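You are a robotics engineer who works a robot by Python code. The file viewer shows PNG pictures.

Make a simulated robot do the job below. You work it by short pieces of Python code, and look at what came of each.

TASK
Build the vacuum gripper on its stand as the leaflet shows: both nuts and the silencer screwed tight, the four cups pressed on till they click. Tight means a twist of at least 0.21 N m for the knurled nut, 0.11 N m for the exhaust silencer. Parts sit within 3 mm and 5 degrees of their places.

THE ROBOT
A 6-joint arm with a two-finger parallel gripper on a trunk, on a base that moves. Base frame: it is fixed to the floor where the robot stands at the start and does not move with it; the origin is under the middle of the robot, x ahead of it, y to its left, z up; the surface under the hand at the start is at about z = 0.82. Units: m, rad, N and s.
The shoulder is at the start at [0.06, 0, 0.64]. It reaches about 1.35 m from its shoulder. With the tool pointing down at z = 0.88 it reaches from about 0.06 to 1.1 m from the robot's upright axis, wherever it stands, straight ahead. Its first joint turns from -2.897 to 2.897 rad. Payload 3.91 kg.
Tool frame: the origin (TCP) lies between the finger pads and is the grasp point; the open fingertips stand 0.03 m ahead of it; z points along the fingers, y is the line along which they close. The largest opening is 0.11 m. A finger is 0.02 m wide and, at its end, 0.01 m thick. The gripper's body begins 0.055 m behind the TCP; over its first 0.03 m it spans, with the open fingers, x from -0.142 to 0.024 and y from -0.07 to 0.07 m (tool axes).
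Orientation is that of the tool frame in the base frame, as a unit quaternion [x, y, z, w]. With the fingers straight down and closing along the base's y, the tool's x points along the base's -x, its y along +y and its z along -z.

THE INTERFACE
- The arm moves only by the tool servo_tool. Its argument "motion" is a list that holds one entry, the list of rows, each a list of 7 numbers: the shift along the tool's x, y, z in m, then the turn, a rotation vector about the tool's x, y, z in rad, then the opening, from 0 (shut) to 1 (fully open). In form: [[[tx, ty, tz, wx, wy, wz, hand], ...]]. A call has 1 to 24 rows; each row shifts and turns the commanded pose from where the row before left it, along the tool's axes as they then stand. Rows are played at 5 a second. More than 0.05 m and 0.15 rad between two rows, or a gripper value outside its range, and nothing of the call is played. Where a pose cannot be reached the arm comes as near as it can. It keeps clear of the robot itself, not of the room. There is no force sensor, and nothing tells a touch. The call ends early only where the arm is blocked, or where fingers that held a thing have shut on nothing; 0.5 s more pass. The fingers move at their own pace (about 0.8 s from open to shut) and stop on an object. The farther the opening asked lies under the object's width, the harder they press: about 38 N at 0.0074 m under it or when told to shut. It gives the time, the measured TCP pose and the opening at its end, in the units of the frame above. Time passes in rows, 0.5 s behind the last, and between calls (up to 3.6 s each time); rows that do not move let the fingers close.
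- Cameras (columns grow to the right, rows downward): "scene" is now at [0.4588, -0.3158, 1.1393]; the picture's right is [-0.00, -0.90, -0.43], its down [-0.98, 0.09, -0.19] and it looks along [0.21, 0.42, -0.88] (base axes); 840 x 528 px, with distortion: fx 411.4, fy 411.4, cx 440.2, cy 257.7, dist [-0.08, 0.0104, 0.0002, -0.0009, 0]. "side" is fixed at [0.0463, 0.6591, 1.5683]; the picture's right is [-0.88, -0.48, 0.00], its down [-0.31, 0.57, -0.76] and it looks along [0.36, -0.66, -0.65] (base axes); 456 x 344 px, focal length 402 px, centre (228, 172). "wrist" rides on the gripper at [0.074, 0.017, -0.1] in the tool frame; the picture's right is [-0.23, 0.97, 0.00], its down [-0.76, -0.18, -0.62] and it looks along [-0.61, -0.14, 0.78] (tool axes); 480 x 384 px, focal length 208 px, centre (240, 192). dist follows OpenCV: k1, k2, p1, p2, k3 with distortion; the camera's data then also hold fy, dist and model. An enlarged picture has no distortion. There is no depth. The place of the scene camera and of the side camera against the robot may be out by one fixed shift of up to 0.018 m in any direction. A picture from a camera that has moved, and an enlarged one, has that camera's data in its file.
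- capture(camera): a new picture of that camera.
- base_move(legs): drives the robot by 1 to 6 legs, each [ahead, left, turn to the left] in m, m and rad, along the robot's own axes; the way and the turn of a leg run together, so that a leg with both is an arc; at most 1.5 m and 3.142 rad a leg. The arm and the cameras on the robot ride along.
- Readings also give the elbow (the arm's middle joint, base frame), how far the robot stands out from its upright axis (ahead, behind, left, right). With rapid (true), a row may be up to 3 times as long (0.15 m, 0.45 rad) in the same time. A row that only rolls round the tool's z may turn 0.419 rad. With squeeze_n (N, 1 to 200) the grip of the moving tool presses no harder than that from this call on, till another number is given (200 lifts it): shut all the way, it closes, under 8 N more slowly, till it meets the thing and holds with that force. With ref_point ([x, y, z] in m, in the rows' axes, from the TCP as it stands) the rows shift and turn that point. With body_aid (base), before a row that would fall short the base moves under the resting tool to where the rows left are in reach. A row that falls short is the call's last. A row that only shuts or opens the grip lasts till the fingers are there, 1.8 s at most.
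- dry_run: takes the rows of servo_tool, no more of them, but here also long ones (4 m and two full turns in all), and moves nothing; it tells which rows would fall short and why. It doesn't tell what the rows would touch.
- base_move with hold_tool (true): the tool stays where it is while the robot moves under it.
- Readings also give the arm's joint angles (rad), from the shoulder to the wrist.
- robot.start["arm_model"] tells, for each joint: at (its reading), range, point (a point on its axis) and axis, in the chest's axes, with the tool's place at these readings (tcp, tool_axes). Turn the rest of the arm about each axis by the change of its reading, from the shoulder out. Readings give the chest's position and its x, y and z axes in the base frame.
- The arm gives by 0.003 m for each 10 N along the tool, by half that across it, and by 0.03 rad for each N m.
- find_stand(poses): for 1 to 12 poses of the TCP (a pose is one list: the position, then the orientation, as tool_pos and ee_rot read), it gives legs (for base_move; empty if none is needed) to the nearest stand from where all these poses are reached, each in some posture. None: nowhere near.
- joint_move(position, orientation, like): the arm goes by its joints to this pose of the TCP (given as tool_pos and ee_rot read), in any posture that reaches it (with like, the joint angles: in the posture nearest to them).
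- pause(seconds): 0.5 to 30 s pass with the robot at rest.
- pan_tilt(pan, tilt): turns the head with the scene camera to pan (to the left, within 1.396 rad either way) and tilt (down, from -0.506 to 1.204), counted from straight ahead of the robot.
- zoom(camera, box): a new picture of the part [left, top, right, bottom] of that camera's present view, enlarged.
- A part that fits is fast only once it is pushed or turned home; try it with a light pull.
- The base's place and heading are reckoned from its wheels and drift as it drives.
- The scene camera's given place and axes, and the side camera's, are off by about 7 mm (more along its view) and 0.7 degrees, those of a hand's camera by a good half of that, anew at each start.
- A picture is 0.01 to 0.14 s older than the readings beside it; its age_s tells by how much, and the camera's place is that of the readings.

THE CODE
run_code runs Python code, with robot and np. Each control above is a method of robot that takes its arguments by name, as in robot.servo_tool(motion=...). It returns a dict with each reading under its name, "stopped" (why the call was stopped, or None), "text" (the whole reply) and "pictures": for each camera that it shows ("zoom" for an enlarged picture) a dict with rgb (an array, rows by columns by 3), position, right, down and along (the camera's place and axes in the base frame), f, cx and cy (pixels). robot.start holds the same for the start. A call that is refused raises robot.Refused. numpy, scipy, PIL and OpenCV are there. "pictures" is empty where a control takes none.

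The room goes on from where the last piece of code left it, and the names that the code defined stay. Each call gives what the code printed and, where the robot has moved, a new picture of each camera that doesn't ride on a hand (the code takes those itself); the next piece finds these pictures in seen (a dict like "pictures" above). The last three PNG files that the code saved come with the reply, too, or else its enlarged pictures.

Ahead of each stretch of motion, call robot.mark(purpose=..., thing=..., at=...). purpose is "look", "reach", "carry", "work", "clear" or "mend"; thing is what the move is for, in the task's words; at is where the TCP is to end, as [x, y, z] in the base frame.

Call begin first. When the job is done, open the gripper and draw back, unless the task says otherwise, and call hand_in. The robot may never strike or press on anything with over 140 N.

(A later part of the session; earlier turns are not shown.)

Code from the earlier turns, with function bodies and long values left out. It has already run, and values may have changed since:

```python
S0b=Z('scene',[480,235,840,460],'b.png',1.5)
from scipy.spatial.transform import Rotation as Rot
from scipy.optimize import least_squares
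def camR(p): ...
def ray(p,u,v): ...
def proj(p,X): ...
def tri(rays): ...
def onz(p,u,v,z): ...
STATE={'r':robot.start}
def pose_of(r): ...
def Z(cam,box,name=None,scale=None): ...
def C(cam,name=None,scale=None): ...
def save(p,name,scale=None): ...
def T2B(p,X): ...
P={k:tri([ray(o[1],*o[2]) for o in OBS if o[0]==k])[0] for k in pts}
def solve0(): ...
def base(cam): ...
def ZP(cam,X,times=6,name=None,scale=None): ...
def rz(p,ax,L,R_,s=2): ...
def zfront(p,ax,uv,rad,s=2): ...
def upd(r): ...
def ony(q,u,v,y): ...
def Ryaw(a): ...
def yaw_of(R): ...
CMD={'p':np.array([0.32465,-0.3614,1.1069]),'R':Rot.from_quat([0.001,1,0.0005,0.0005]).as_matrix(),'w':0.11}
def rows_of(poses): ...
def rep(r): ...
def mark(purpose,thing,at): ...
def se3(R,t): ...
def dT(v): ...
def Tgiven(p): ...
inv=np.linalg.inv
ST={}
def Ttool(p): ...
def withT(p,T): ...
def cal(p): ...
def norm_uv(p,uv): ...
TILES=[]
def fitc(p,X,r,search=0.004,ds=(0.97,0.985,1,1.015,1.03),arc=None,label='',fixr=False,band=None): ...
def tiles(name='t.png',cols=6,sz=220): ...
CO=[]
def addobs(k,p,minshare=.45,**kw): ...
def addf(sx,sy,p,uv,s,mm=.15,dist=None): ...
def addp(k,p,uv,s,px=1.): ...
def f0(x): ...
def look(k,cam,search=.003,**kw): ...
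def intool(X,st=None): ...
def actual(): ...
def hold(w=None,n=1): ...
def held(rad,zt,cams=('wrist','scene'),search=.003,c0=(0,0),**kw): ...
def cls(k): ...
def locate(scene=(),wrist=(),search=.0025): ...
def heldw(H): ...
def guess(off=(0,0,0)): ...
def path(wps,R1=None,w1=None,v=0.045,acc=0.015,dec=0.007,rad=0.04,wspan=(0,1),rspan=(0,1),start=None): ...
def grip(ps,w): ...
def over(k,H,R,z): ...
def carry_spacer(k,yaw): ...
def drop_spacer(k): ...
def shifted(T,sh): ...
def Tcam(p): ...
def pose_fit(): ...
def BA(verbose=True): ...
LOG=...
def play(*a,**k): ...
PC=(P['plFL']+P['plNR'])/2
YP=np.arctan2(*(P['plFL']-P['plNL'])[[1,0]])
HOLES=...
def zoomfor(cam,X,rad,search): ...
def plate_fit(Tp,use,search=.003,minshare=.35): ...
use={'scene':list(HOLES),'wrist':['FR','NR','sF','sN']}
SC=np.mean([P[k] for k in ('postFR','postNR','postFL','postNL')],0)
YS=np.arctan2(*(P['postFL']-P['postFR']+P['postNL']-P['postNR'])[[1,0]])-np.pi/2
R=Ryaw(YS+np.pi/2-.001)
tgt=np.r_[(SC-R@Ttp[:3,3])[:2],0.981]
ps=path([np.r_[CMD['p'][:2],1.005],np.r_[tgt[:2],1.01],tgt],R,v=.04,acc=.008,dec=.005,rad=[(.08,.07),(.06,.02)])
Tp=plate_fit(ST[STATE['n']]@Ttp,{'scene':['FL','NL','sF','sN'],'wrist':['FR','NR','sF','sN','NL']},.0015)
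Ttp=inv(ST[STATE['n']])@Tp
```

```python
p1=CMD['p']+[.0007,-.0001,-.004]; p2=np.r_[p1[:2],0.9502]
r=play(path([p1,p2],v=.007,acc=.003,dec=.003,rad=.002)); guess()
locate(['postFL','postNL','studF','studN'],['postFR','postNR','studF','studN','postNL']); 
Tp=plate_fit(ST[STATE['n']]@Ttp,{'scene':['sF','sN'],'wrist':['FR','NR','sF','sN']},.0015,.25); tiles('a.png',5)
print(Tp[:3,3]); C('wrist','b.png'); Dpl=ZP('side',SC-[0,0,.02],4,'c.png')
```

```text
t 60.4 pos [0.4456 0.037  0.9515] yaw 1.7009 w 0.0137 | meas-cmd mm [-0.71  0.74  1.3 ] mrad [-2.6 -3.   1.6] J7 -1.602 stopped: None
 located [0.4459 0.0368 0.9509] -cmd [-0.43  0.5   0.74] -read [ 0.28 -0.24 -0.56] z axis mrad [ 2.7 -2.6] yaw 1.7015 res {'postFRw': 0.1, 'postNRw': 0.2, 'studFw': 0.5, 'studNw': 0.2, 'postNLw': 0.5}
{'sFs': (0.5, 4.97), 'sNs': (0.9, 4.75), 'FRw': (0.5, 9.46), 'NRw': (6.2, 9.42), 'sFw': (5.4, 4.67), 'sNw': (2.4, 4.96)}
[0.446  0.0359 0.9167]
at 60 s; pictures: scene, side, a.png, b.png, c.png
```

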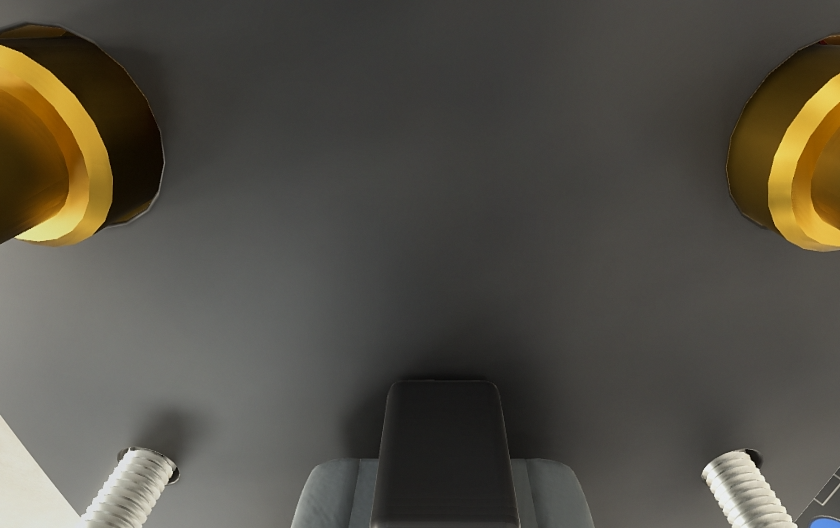

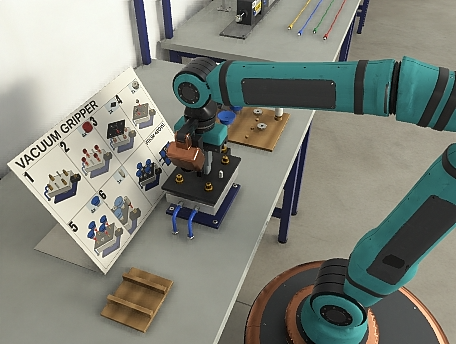

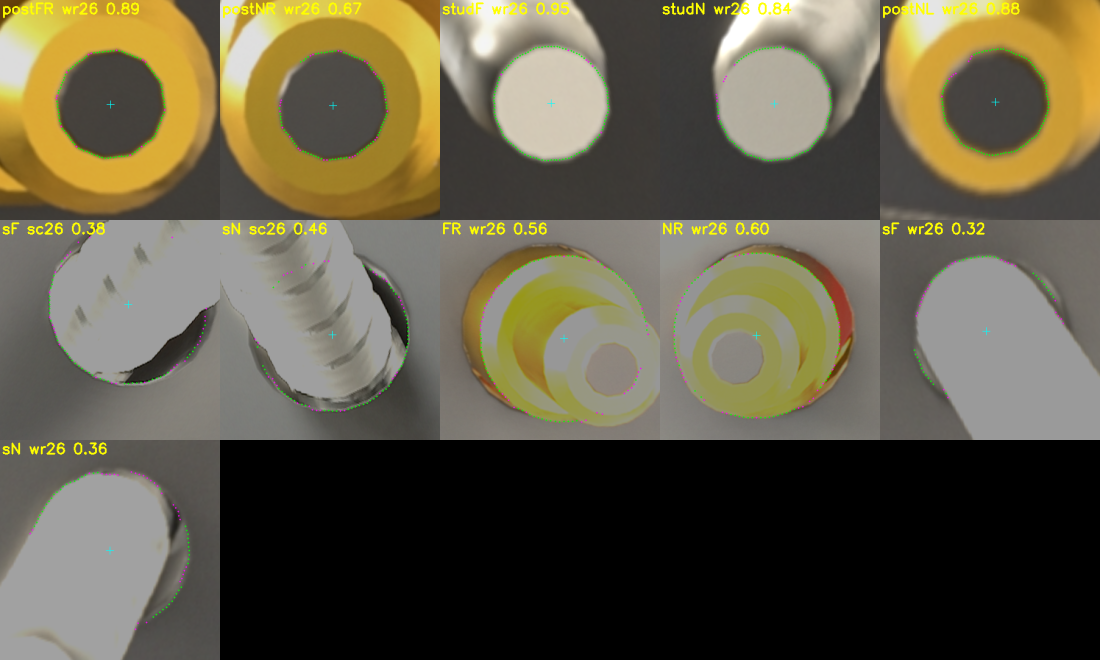

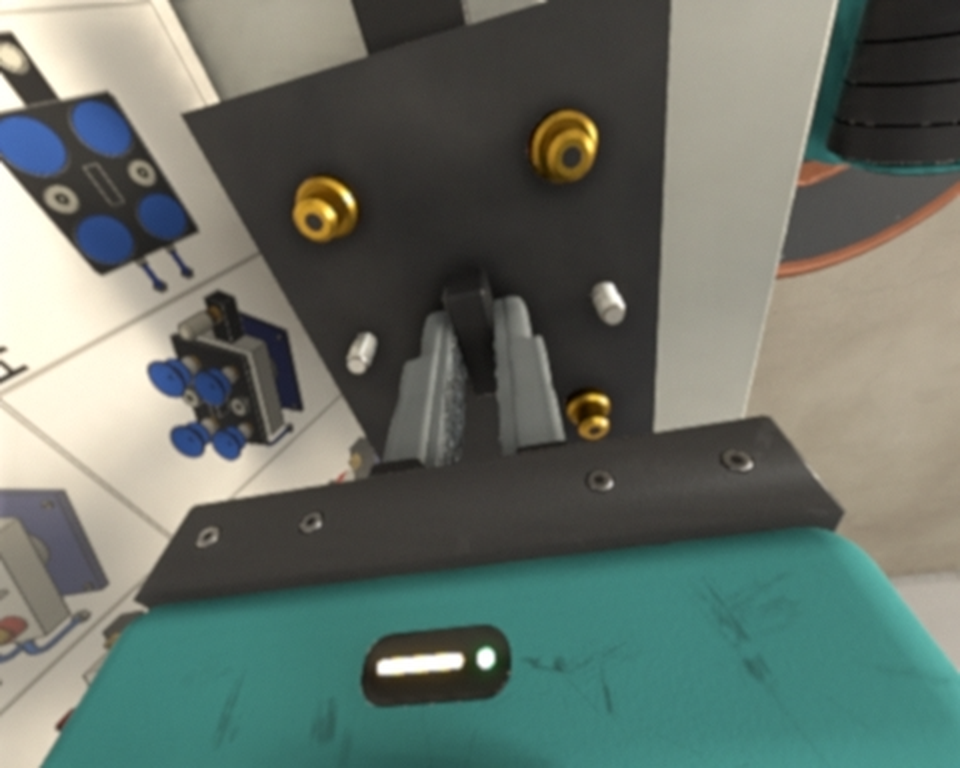

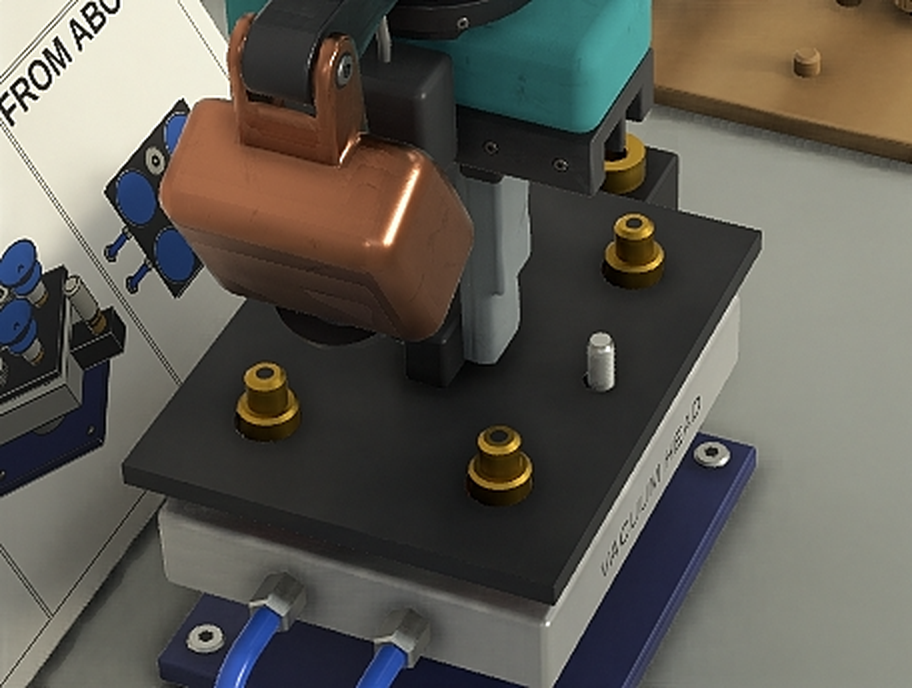

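```python
DOW=[onz(cal(S0b),u/1.5,v/1.5,0.839) for u,v in ((129,304),(360,269),(628,228),(941,183))]
for k in ('n1','n2'):
    print(k,[(round(np.hypot(*(d_-P[k])[:2])*1e3),round(np.degrees(np.arctan2(*(d_-P[k])[[1,0]])))) for d_ in DOW])
CMD['p']=CMD['p']+[-.0006,.0003,.0007]
mark('clear','plate',np.r_[CMD['p'][:2],0.99]); play(hold(0.036),quiet=True); guess()
Dpl2=ZP('side',SC-[0,0,.02],4,'c.png')
tgt=np.r_[P['n1'][:2],0.8645]; mark('reach','knurled nut',tgt)
r=play(path([np.r_[CMD['p'][:2],1.005],np.r_[tgt[:2],0.99],tgt+[0,0,.02]],Ryaw(1.0),0.040,rad=[(.025,.05),(.09,.07)],rspan=(.12,.85),wspan=(.3,.4),dec=.005)); guess(); TILES.clear()
locate(['n1'],['n1','n2','sil','c1','c3']); tiles('a.png'); print(intool(P['n1'])*1e3); C('wrist','b.png')
```

```text
n1 [(64, 71), (29, 23), (51, -48), (96, -66)]
n2 [(132, 102), (83, 104), (34, 113), (19, -113)]
t 64.9 pos [ 0.4468 -0.3102  0.8862] yaw 0.9971 w 0.0397 | meas-cmd mm [ 0.32 -1.1   1.7 ] mrad [-3.7  2.6 -2.9] J7 -1.67 stopped: None
 located [ 0.4465 -0.3084  0.8852] -cmd [0.   0.71 0.73] -read [-0.31  1.8  -0.97] z axis mrad [-2.3 -1.9] yaw 0.9973 res {'n1s': 0.4, 'n1w': 0.3, 'n2w': 0.3, 'silw': 0.6, 'c3w': 0.3}
[ 0.4813 -0.4152 40.5535]
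at 65 s; pictures: scene, side, c.png, a.png, b.png
```

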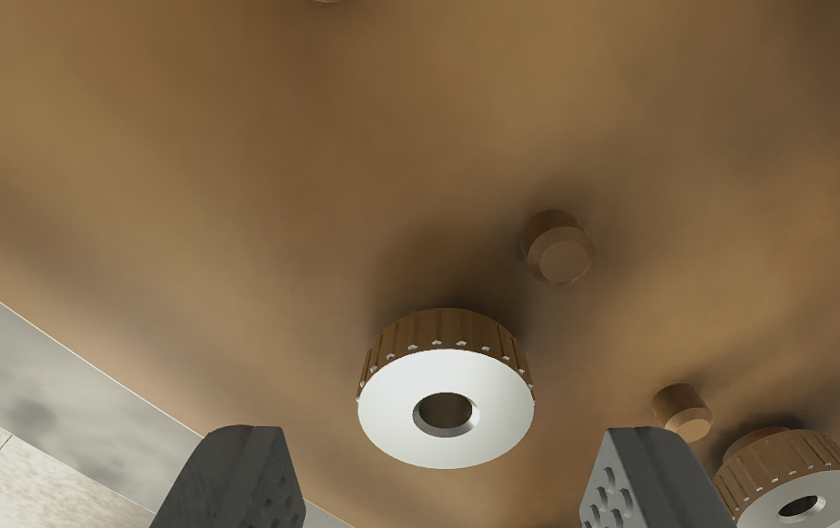

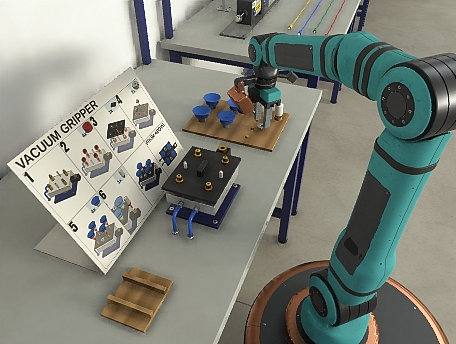

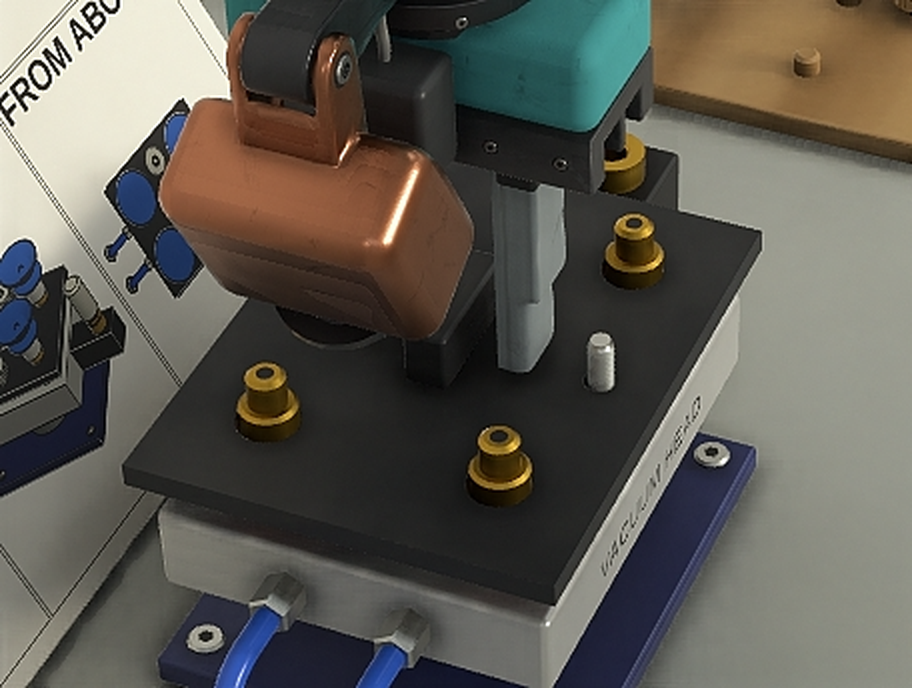

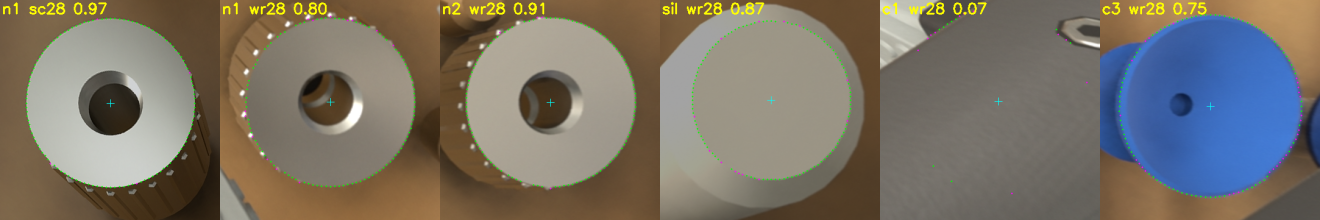

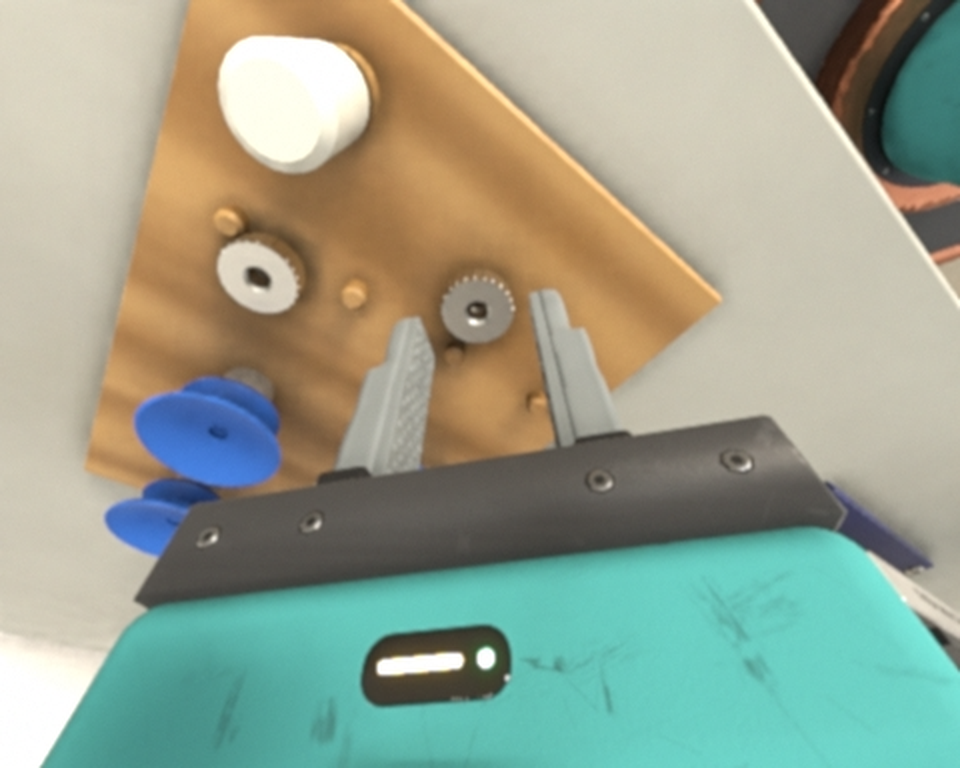

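```python
d=np.r_[P['n1'][:2],0.8642]-actual()
r=play(grip(path([CMD['p']+d],v=.012,acc=.008,dec=.005),0.)); guess()
H=held(.014,.0195); tiles('a.png')
R=Ryaw(2.95); tgt=over('studN',H,R,0.985)
ps=path([np.r_[CMD['p'][:2],1.005],np.r_[tgt[:2],1.015],tgt],R,rad=[(.08,.09),(.08,.025)],dec=.005,rspan=(.08,.97)); print(len(ps))
print(robot.dry_run(motion=[rows_of(ps)])['text'])
test=[ps[len(ps)//2],ps[-1]]+[(np.r_[tgt[:2],.96],Ryaw(2.95-.4*i),0) for i in range(15)]
print(robot.dry_run(motion=[rows_of(test)])['text'])
ZP('side',P['n1'],10,'b.png')
```

```text
t 66.5 pos [ 0.4464 -0.3093  0.8639] yaw 0.9971 w 0.0265 | meas-cmd mm [-0.08  0.51  0.43] mrad [-1.9  3.5 -2.9] J7 -1.672 stopped: None
 held wrist [-0.41 -0.13 19.5 ] r 14.07 share 0.52 by size [-0.02 -0.04 18.88]
 held scene [ 1.72  0.07 19.51] r 14.35 share 0.38 by size [ 0.39  0.09 18.93]
 held tri [ 0.06  0.03 18.77] 0.06
20
every row is in reach
every row is in reach
at 67 s; pictures: scene, side, a.png, b.png
```

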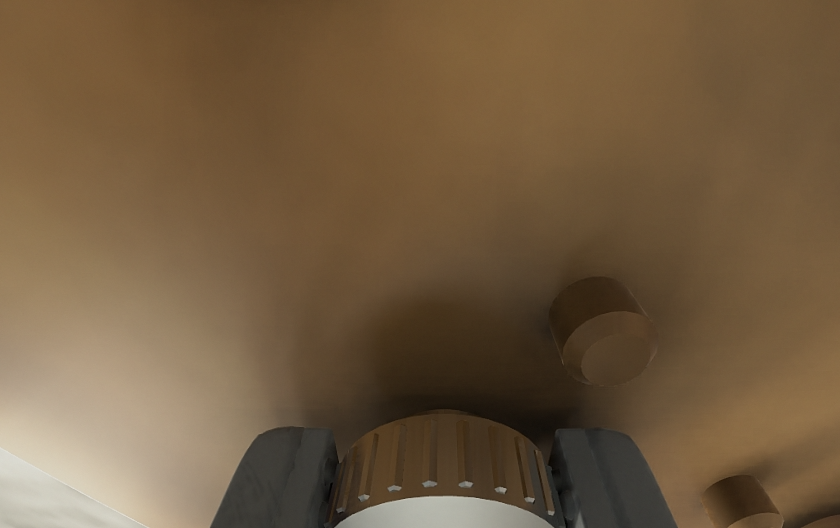

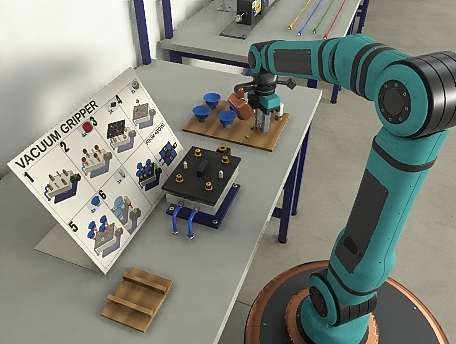

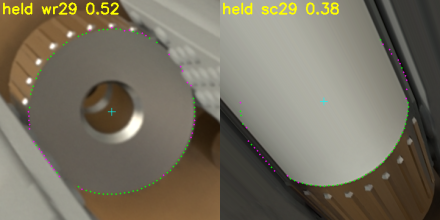

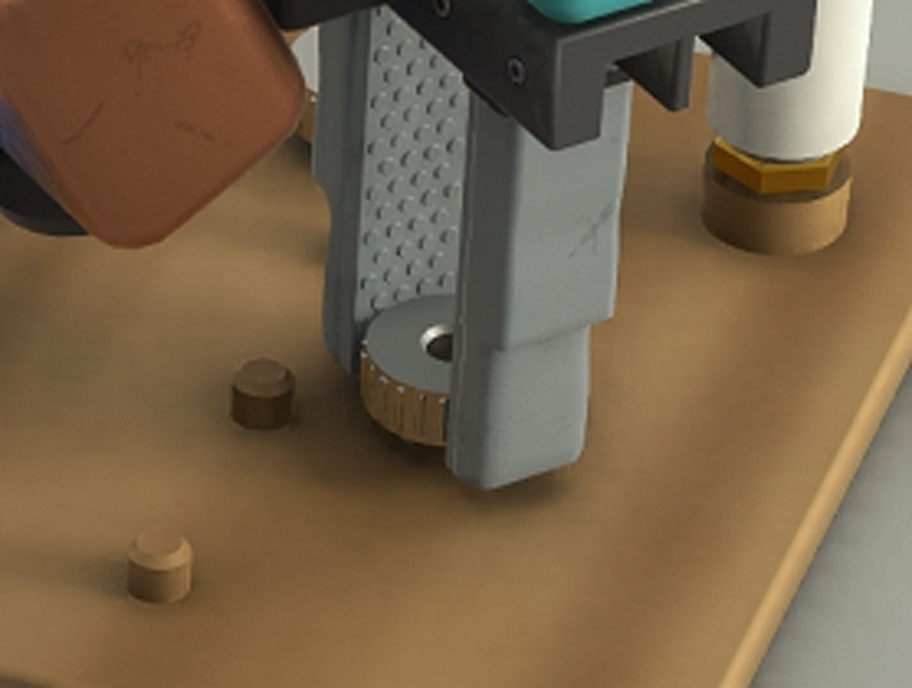

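```python
R=Ryaw(2.95); tgt=over('studN',H,R,0.977); mark('carry','knurled nut',np.r_[tgt[:2],.965])
ps=path([np.r_[CMD['p'][:2],1.005],np.r_[tgt[:2],1.01],tgt],R,rad=[(.08,.09),(.07,.025)],dec=.004,rspan=(.06,.95)); print(len(ps))
r=play(ps); guess()
locate(['studN','postNR','postNL','postFR','postFL'],['postFR','postNR','postNL','postFL','studF']); H=held(.014,H[2],search=.001); print('err',(heldw(H)-P['studN'])*1e3); tiles('a.png',6)
C('wrist','b.png'); ZP('side',P['studN']+[0,0,.01],10,'c.png')
```

```text
21
t 71.1 pos [0.399  0.0319 0.9775] yaw 2.9492 w 0.0265 | meas-cmd mm [0.01 2.17 0.5 ] mrad [-3.4  6.4 -0.8] J7 -2.859 stopped: None
 located [0.3997 0.0302 0.9774] -cmd [0.75 0.49 0.41] -read [ 0.74 -1.68 -0.09] z axis mrad [-8.1 -4.2] yaw 2.9505 res {'studNs': 2.0, 'postNRs': 2.2, 'postNLs': 1.4, 'postNRw': 1.7, 'postNLw': 1.6, 'postFLw': 1.4, 'studFw': 0.7}
 held wrist [ 0.11 -0.   18.77] r 14.04 share 0.5 by size [ 0.33  0.05 18.42]
 held scene [-0.61  0.32 18.78] r 14.4 share 0.18 by size [-2.4   0.08 18.13]
 held tri [-0.04  0.18 18.96] 0.21
err [ 0.4709  0.2849 26.0292]
at 71 s; pictures: scene, side, a.png, b.png, c.png
```

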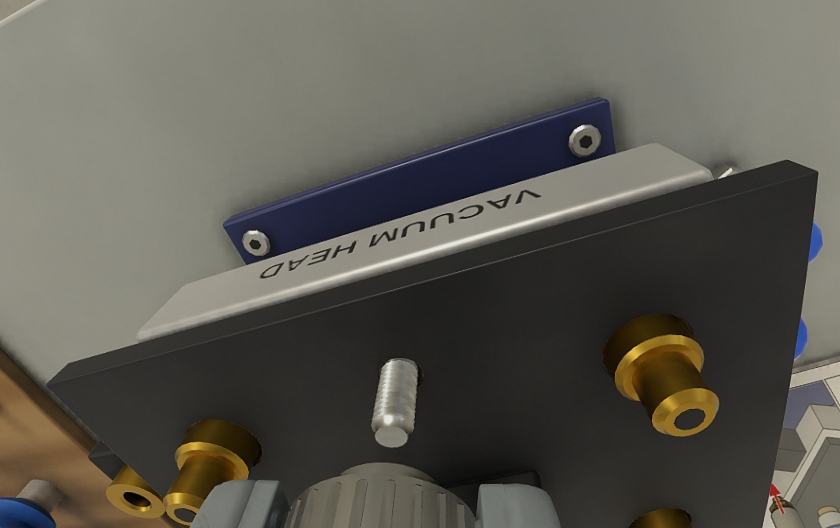

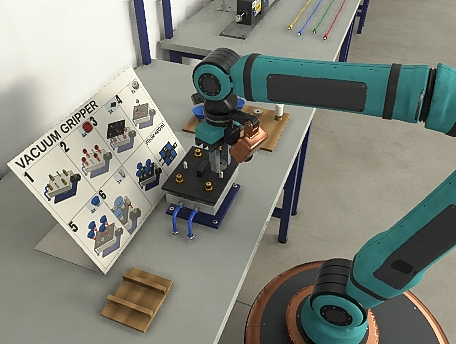

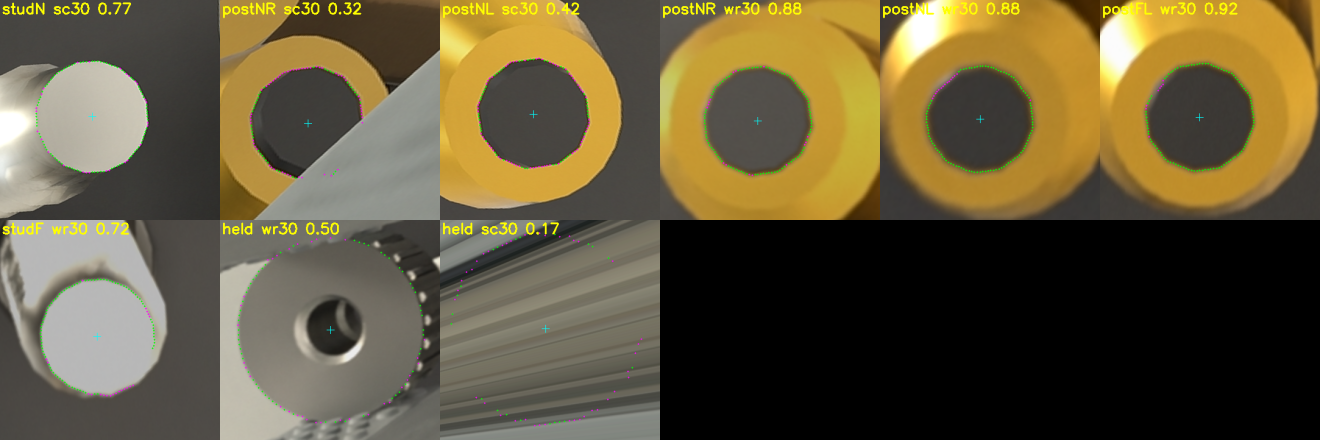

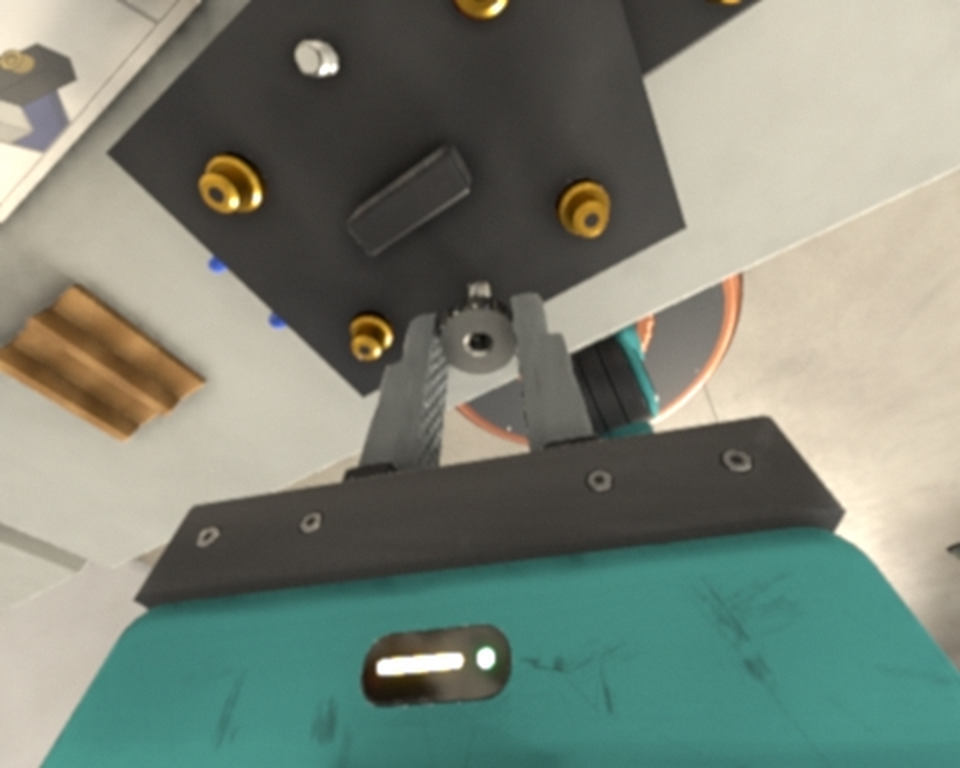

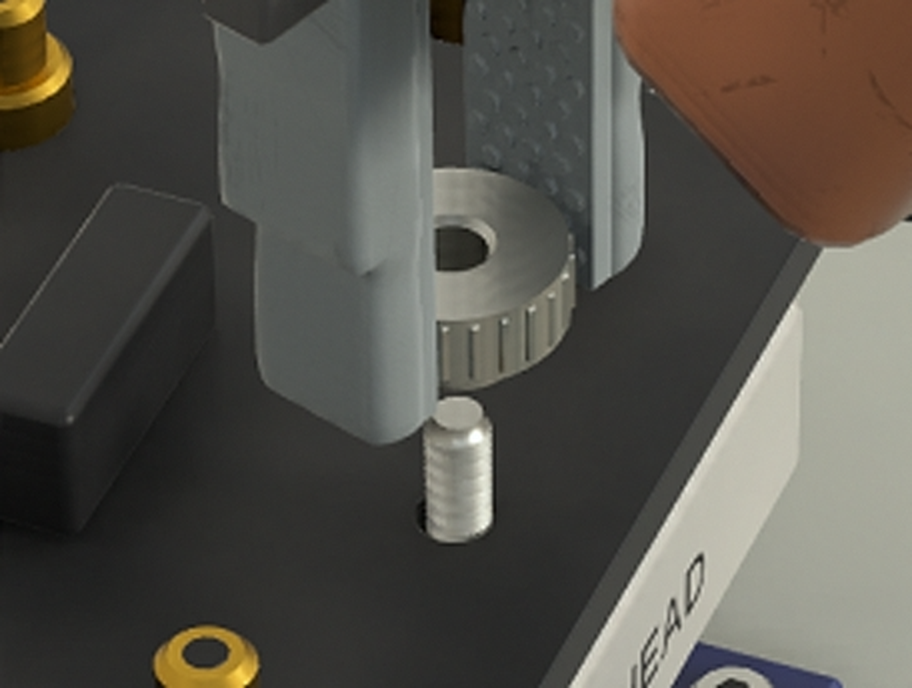

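```python
CO[:]=[o for o in CO if not(o[0]=='postNR' and o[1]['st']==30 and o[1]['cam']=='scene')]
BA()
H=np.array([.00006,0,.0188]); print('err',(heldw(H+[0,0,.015])-P['studN'])*1e3)
for k in LOG:
    if any(o[1]['st']==k for o in CO): print(k,'yaw %.2f'%yaw_of(LOG[k][1]),np.round((ST[k][:3,3]-LOG[k][0])*1e3,2),np.round(Rot.from_matrix(ST[k][:3,:3]@LOG[k][1].T).as_rotvec()*1e3,1))
print(P['studN'],P['studF'],r['joint angles'])
Sst=ZP('scene',P['studN']-[0,0,.003],3.5,'a.png'); ZP('wrist',heldw(H),6,'b.png')
```

```text
cost 36.3 n 583 unk 201 {'post': 2.71, 'port': 11.07, 'r': 14.02, 'n': 14.04, 'sil': 9.45, 'c': 28.97, 'stud': 3.02, 'a': 9.65, 'e': 0.8} [-8.6616  2.2224  0.0836 -0.1142  0.0368  0.1763]
 fingers [-0.3  0.4 -0.1 -2.3  0.4 -0.4 -0.6 -0.3 -0.2  0.   0.4  0.4 -0.2 -0.6  0.5  0.8  0.5 -0.5 -0.   0.5  0.3  0.8  0.5 -0.2 -0.  -1.2  0.4 -0.8  0.1 -0.4  0.6
 -0.3 -1.8  0.1 -0.3 -0.1  0.   0.7 -0.4  0.  -0.3  1.  -0.4  0.4 -0.4 -0. ]
  wrist [ 0.0801  0.0188 -0.1064] [-0.6106 -0.1407  0.7793] [-0.2271  0.9739 -0.0021]
  scene [-0.0556 -0.0076 -0.0044] [ 0.4777 -0.0027  0.8785] [-0.007  -1.      0.0008]
err [ 0.4416  0.3572 11.2306]
11 yaw 0.13 [0.08 0.91 1.51] [1.5 0.5 2.1]
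15 yaw 0.13 [-0.38  1.24  0.68] [0.5 0.5 1.8]
18 yaw 1.70 [1.   0.66 1.18] [-0.2 -4.6  1.6]
20 yaw 1.70 [-0.95  1.    0.46] [ 1.  -3.4  0.9]
25 yaw 1.70 [-0.87  0.58  1.09] [-2.7 -3.1  1.9]
26 yaw 1.70 [-0.45  0.94  0.88] [-2.6 -3.1  2.1]
28 yaw 1.00 [0.03 0.47 0.75] [-2.4  2.3 -2.9]
30 yaw 2.95 [0.52 0.81 0.63] [-4.   6.4  0.3]
[0.3989 0.03   0.9326] [0.4922 0.0422 0.9326] [-0.091, -0.436, 0.0, 2.115, -0.003, 1.466, -2.859]
at 71 s; pictures: a.png, b.png
```

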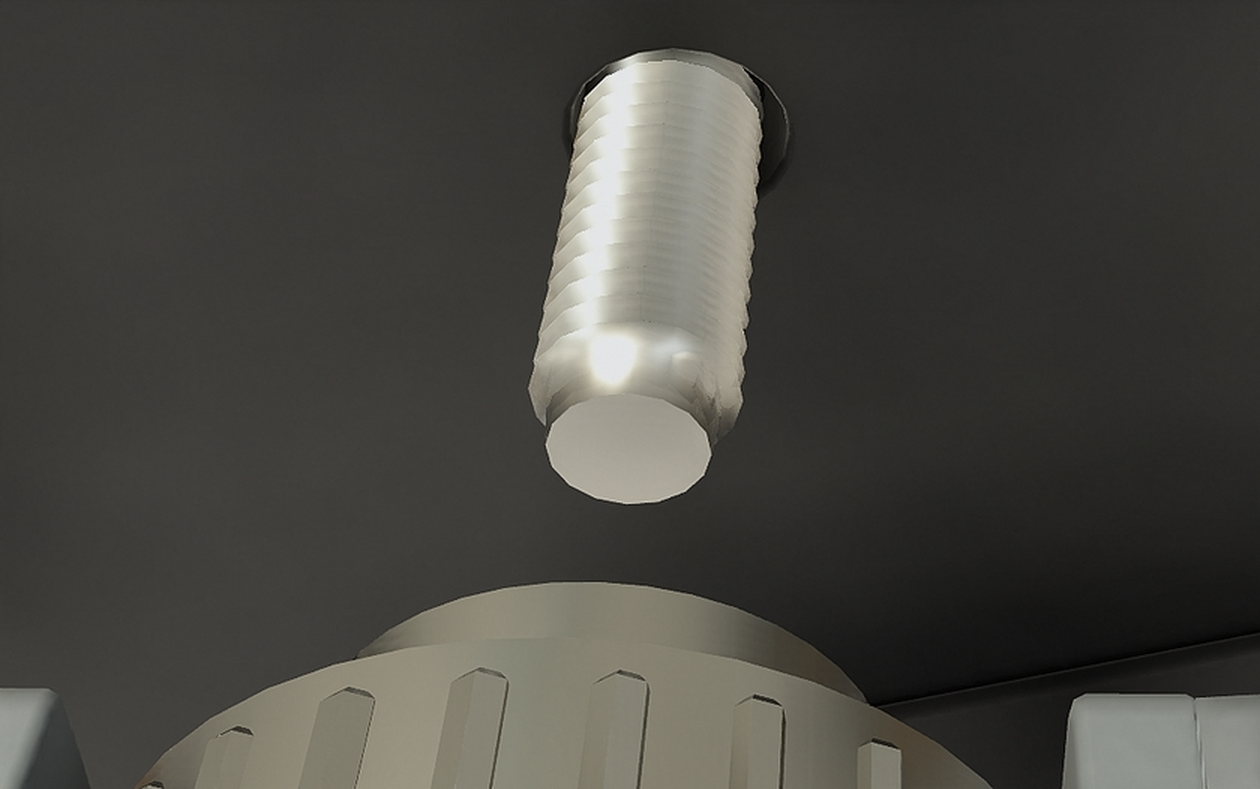

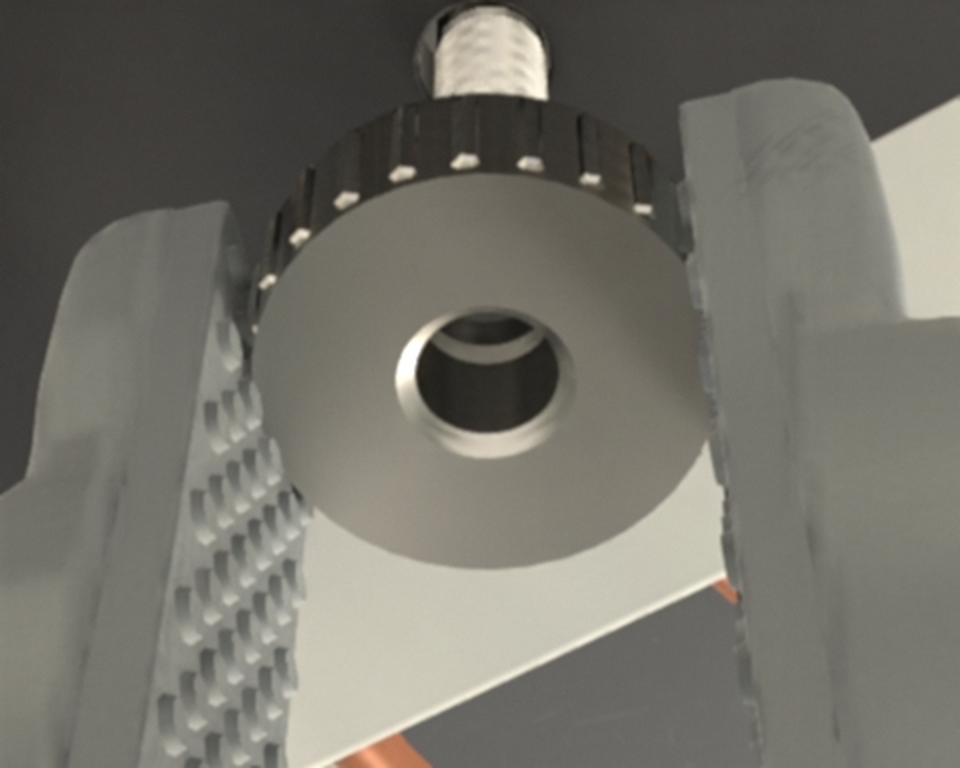

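```python
CMD['p']=actual().copy()
e=P['studN']-heldw(H+[0,0,.015])
p1=CMD['p']+[e[0],e[1],-.005]; p2=np.r_[p1[:2],0.9624]
r=play(path([p1,p2],v=.004,acc=.004,dec=.002,rad=.002)); guess()
POSTS=['postFR','postNR','postNL','postFL']
def nutcheck(stud,other=()):
    guess(); locate(POSTS,POSTS+list(other))
    b=base('wrist'); T=Ttool(b); X=(T@np.r_[H,1])[:3]; p=ZP('wrist',X,6,'b.png'); o=fitc(p,X,.014,search=.003,label='nut')
    c=Tcam(p)[:3,3]; d=o[0]-c; t=((P[stud][:2]-c[:2])@d[:2])/(d[:2]@d[:2]); Y=c+t*d
    print(' nut in tool (plane)',np.round((inv(T)@np.r_[o[0],1])[:3]*1e3,2),'r',round(o[1]*1e3,2),round(o[2],2),' top z if on the stud %.4f side %.2f'%(Y[2],np.linalg.norm((Y-P[stud])[:2])*1e3))
    tiles('a.png',6); return Y[2]
nutcheck('studN',['studF']); ZP('side',P['studN'],10,'c.png')
```

```text
t 72.6 pos [0.3983 0.0297 0.9623] yaw 2.9492 w 0.0265 | meas-cmd mm [-0.78 -0.49 -0.1 ] mrad [-3.4  6.4 -0.8] J7 -2.859 stopped: None
 located [0.3989 0.0303 0.9621] -cmd [-0.2   0.07 -0.33] -read [ 0.58  0.56 -0.23] z axis mrad [-5.  -4.1] yaw 2.9503 res {'postNLs': 1.0, 'postNRw': 0.2, 'postNLw': 0.5, 'postFLw': 0.4, 'studFw': 0.3}
 nut in tool (plane) [ 0.05  0.05 18.8 ] r 14.04 0.63  top z if on the stud 0.9435 side 0.03
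at 73 s; pictures: scene, side, b.png, a.png, c.png
```

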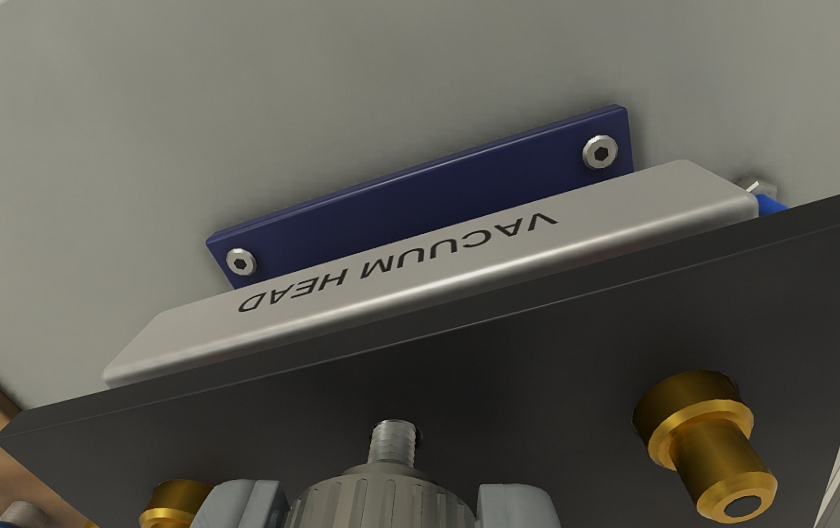

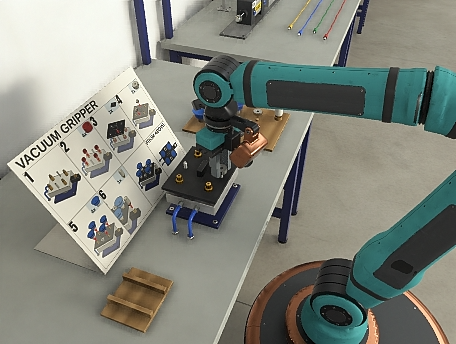

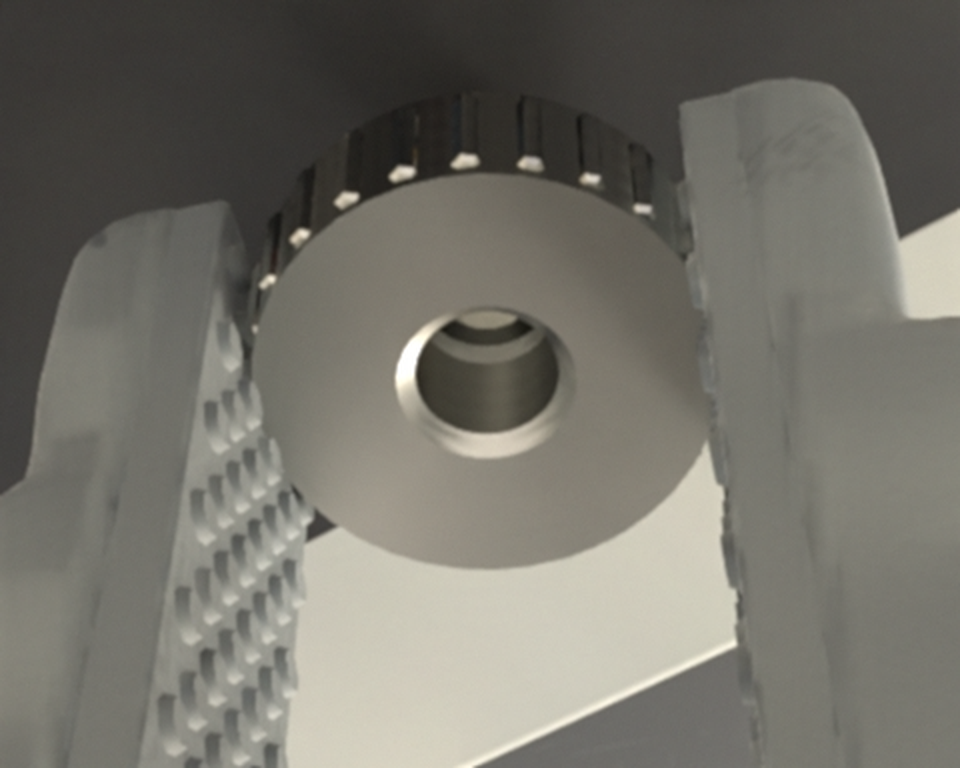

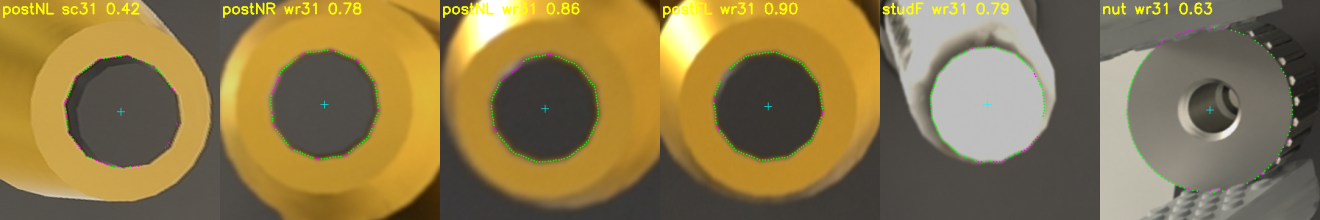

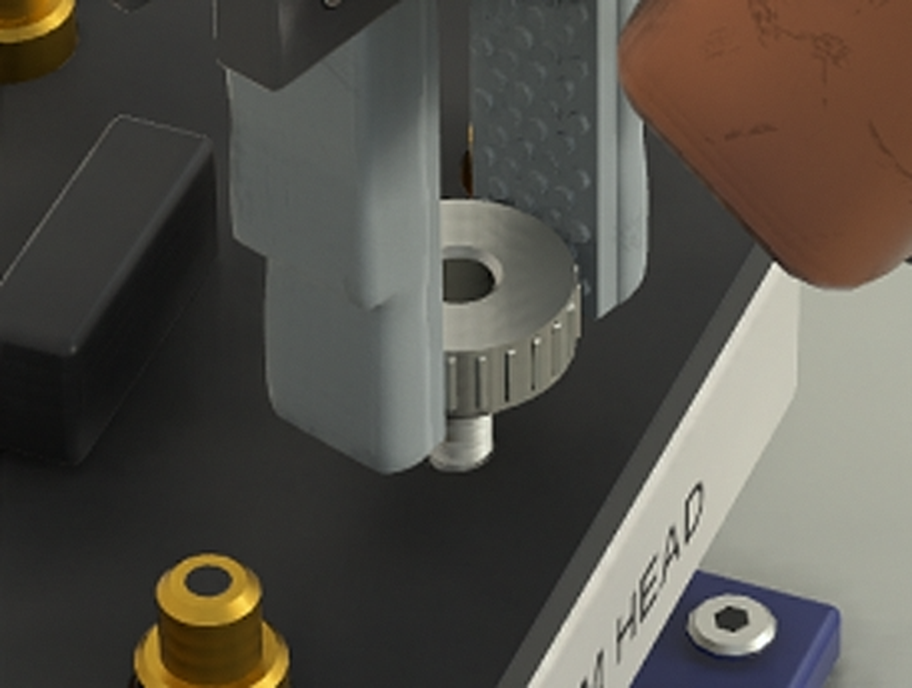

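```python
r=play(path([CMD['p']-[0,0,.005]],v=.003,acc=.004,dec=.002))
nutcheck('studN',['studF']); ZP('side',P['studN'],10,'c.png')
```

```text
t 73.4 pos [0.4    0.0274 0.9566] yaw 2.9512 w 0.0265 | meas-cmd mm [ 0.92 -2.79 -0.8 ] mrad [-3.4  6.4  1.2] J7 -2.862 stopped: None
 located [0.3992 0.0298 0.9568] -cmd [ 0.1  -0.43 -0.59] -read [-0.82  2.36  0.21] z axis mrad [-6.4 -3.7] yaw 2.9505 res {'postNRw': 0.2, 'postNLw': 0.4, 'postFLw': 0.1, 'studFw': 0.2}
 nut in tool (plane) [ 0.04  0.01 18.8 ] r 14.09 0.61  top z if on the stud 0.9376 side 0.27
at 73 s; pictures: scene, side, b.png, a.png, c.png
```

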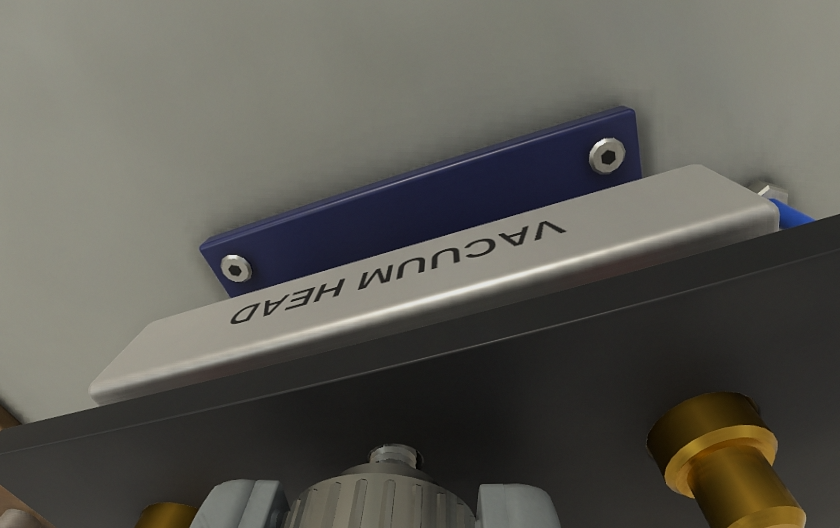

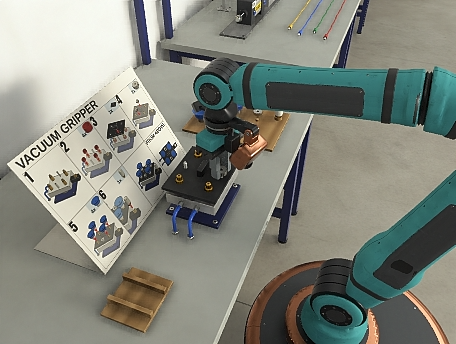

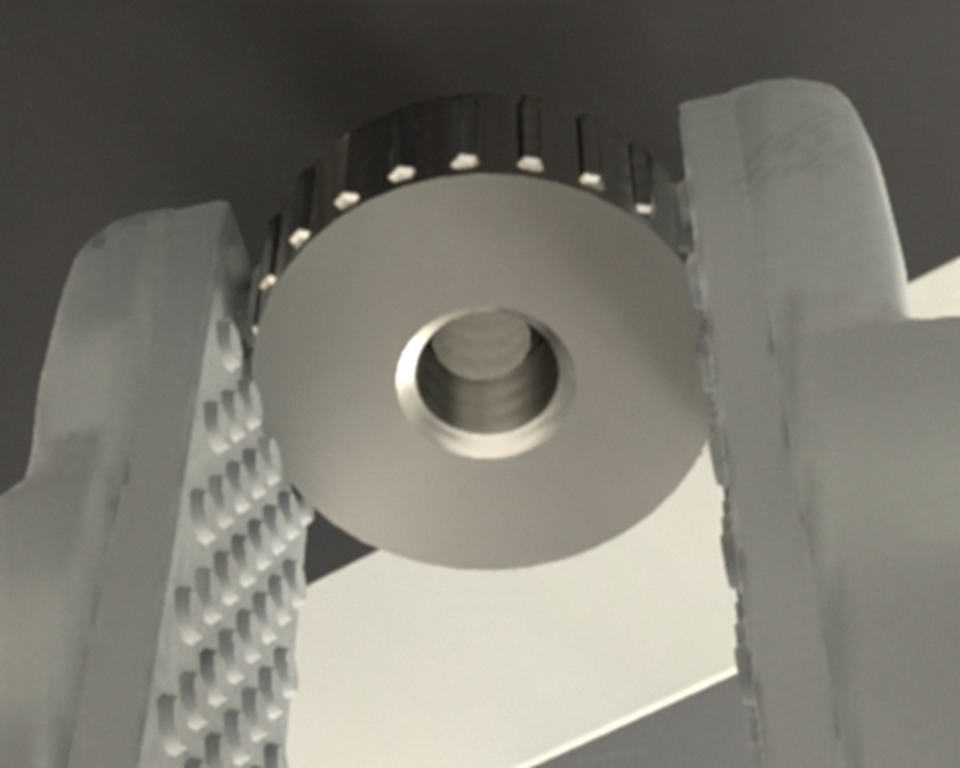

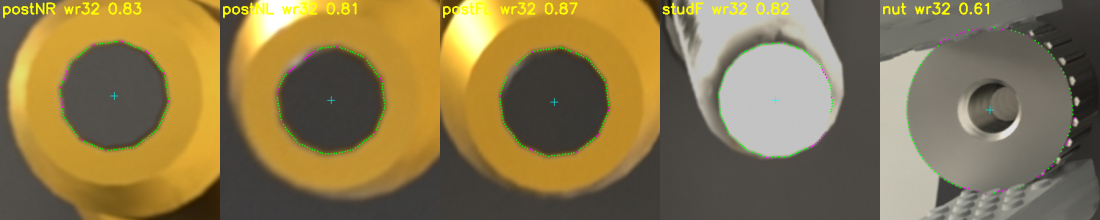

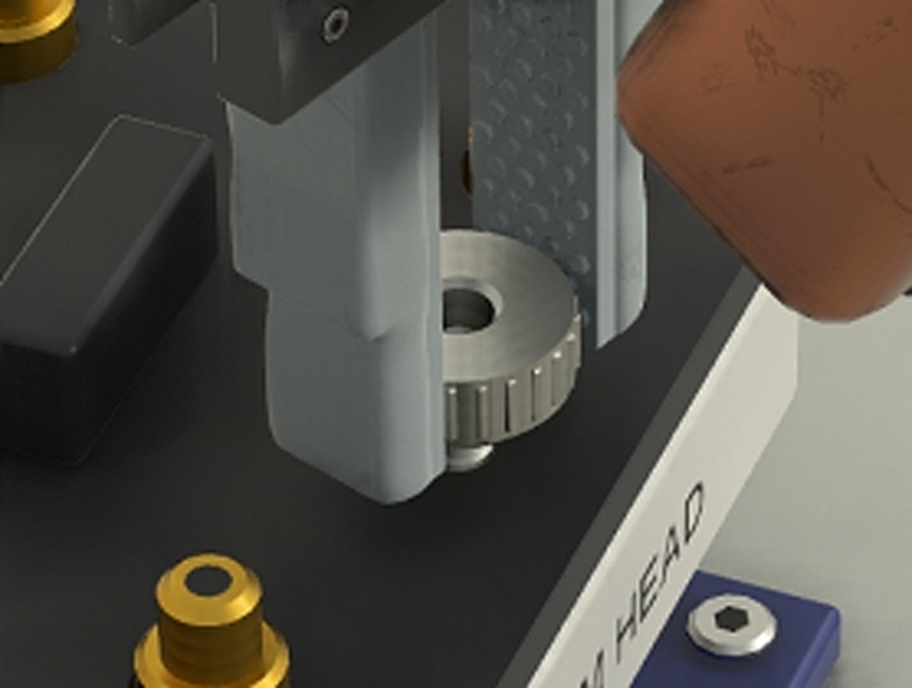

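```python
r=play(path([CMD['p']+[0,0,-.005]],v=.003,acc=.004,dec=.002))
nutcheck('studN',['studF']); ZP('side',P['studN'],10,'c.png')
```

```text
t 74.1 pos [0.3982 0.0307 0.9563] yaw 2.9492 w 0.0264 | meas-cmd mm [-0.88  0.51  3.9 ] mrad [-3.6  4.4 -0.8] J7 -2.859 stopped: None
 located [0.399  0.0302 0.9555] -cmd [-0.09 -0.01  3.15] -read [ 0.79 -0.52 -0.75] z axis mrad [-3.9 -3.8] yaw 2.9502 res {'postNRw': 0.0, 'postNLw': 0.4, 'postFLw': 0.1, 'studFw': 0.6}
 nut in tool (plane) [ 0.2   0.07 18.8 ] r 13.99 0.62  top z if on the stud 0.9365 side 0.03
at 74 s; pictures: scene, side, b.png, a.png, c.png
```

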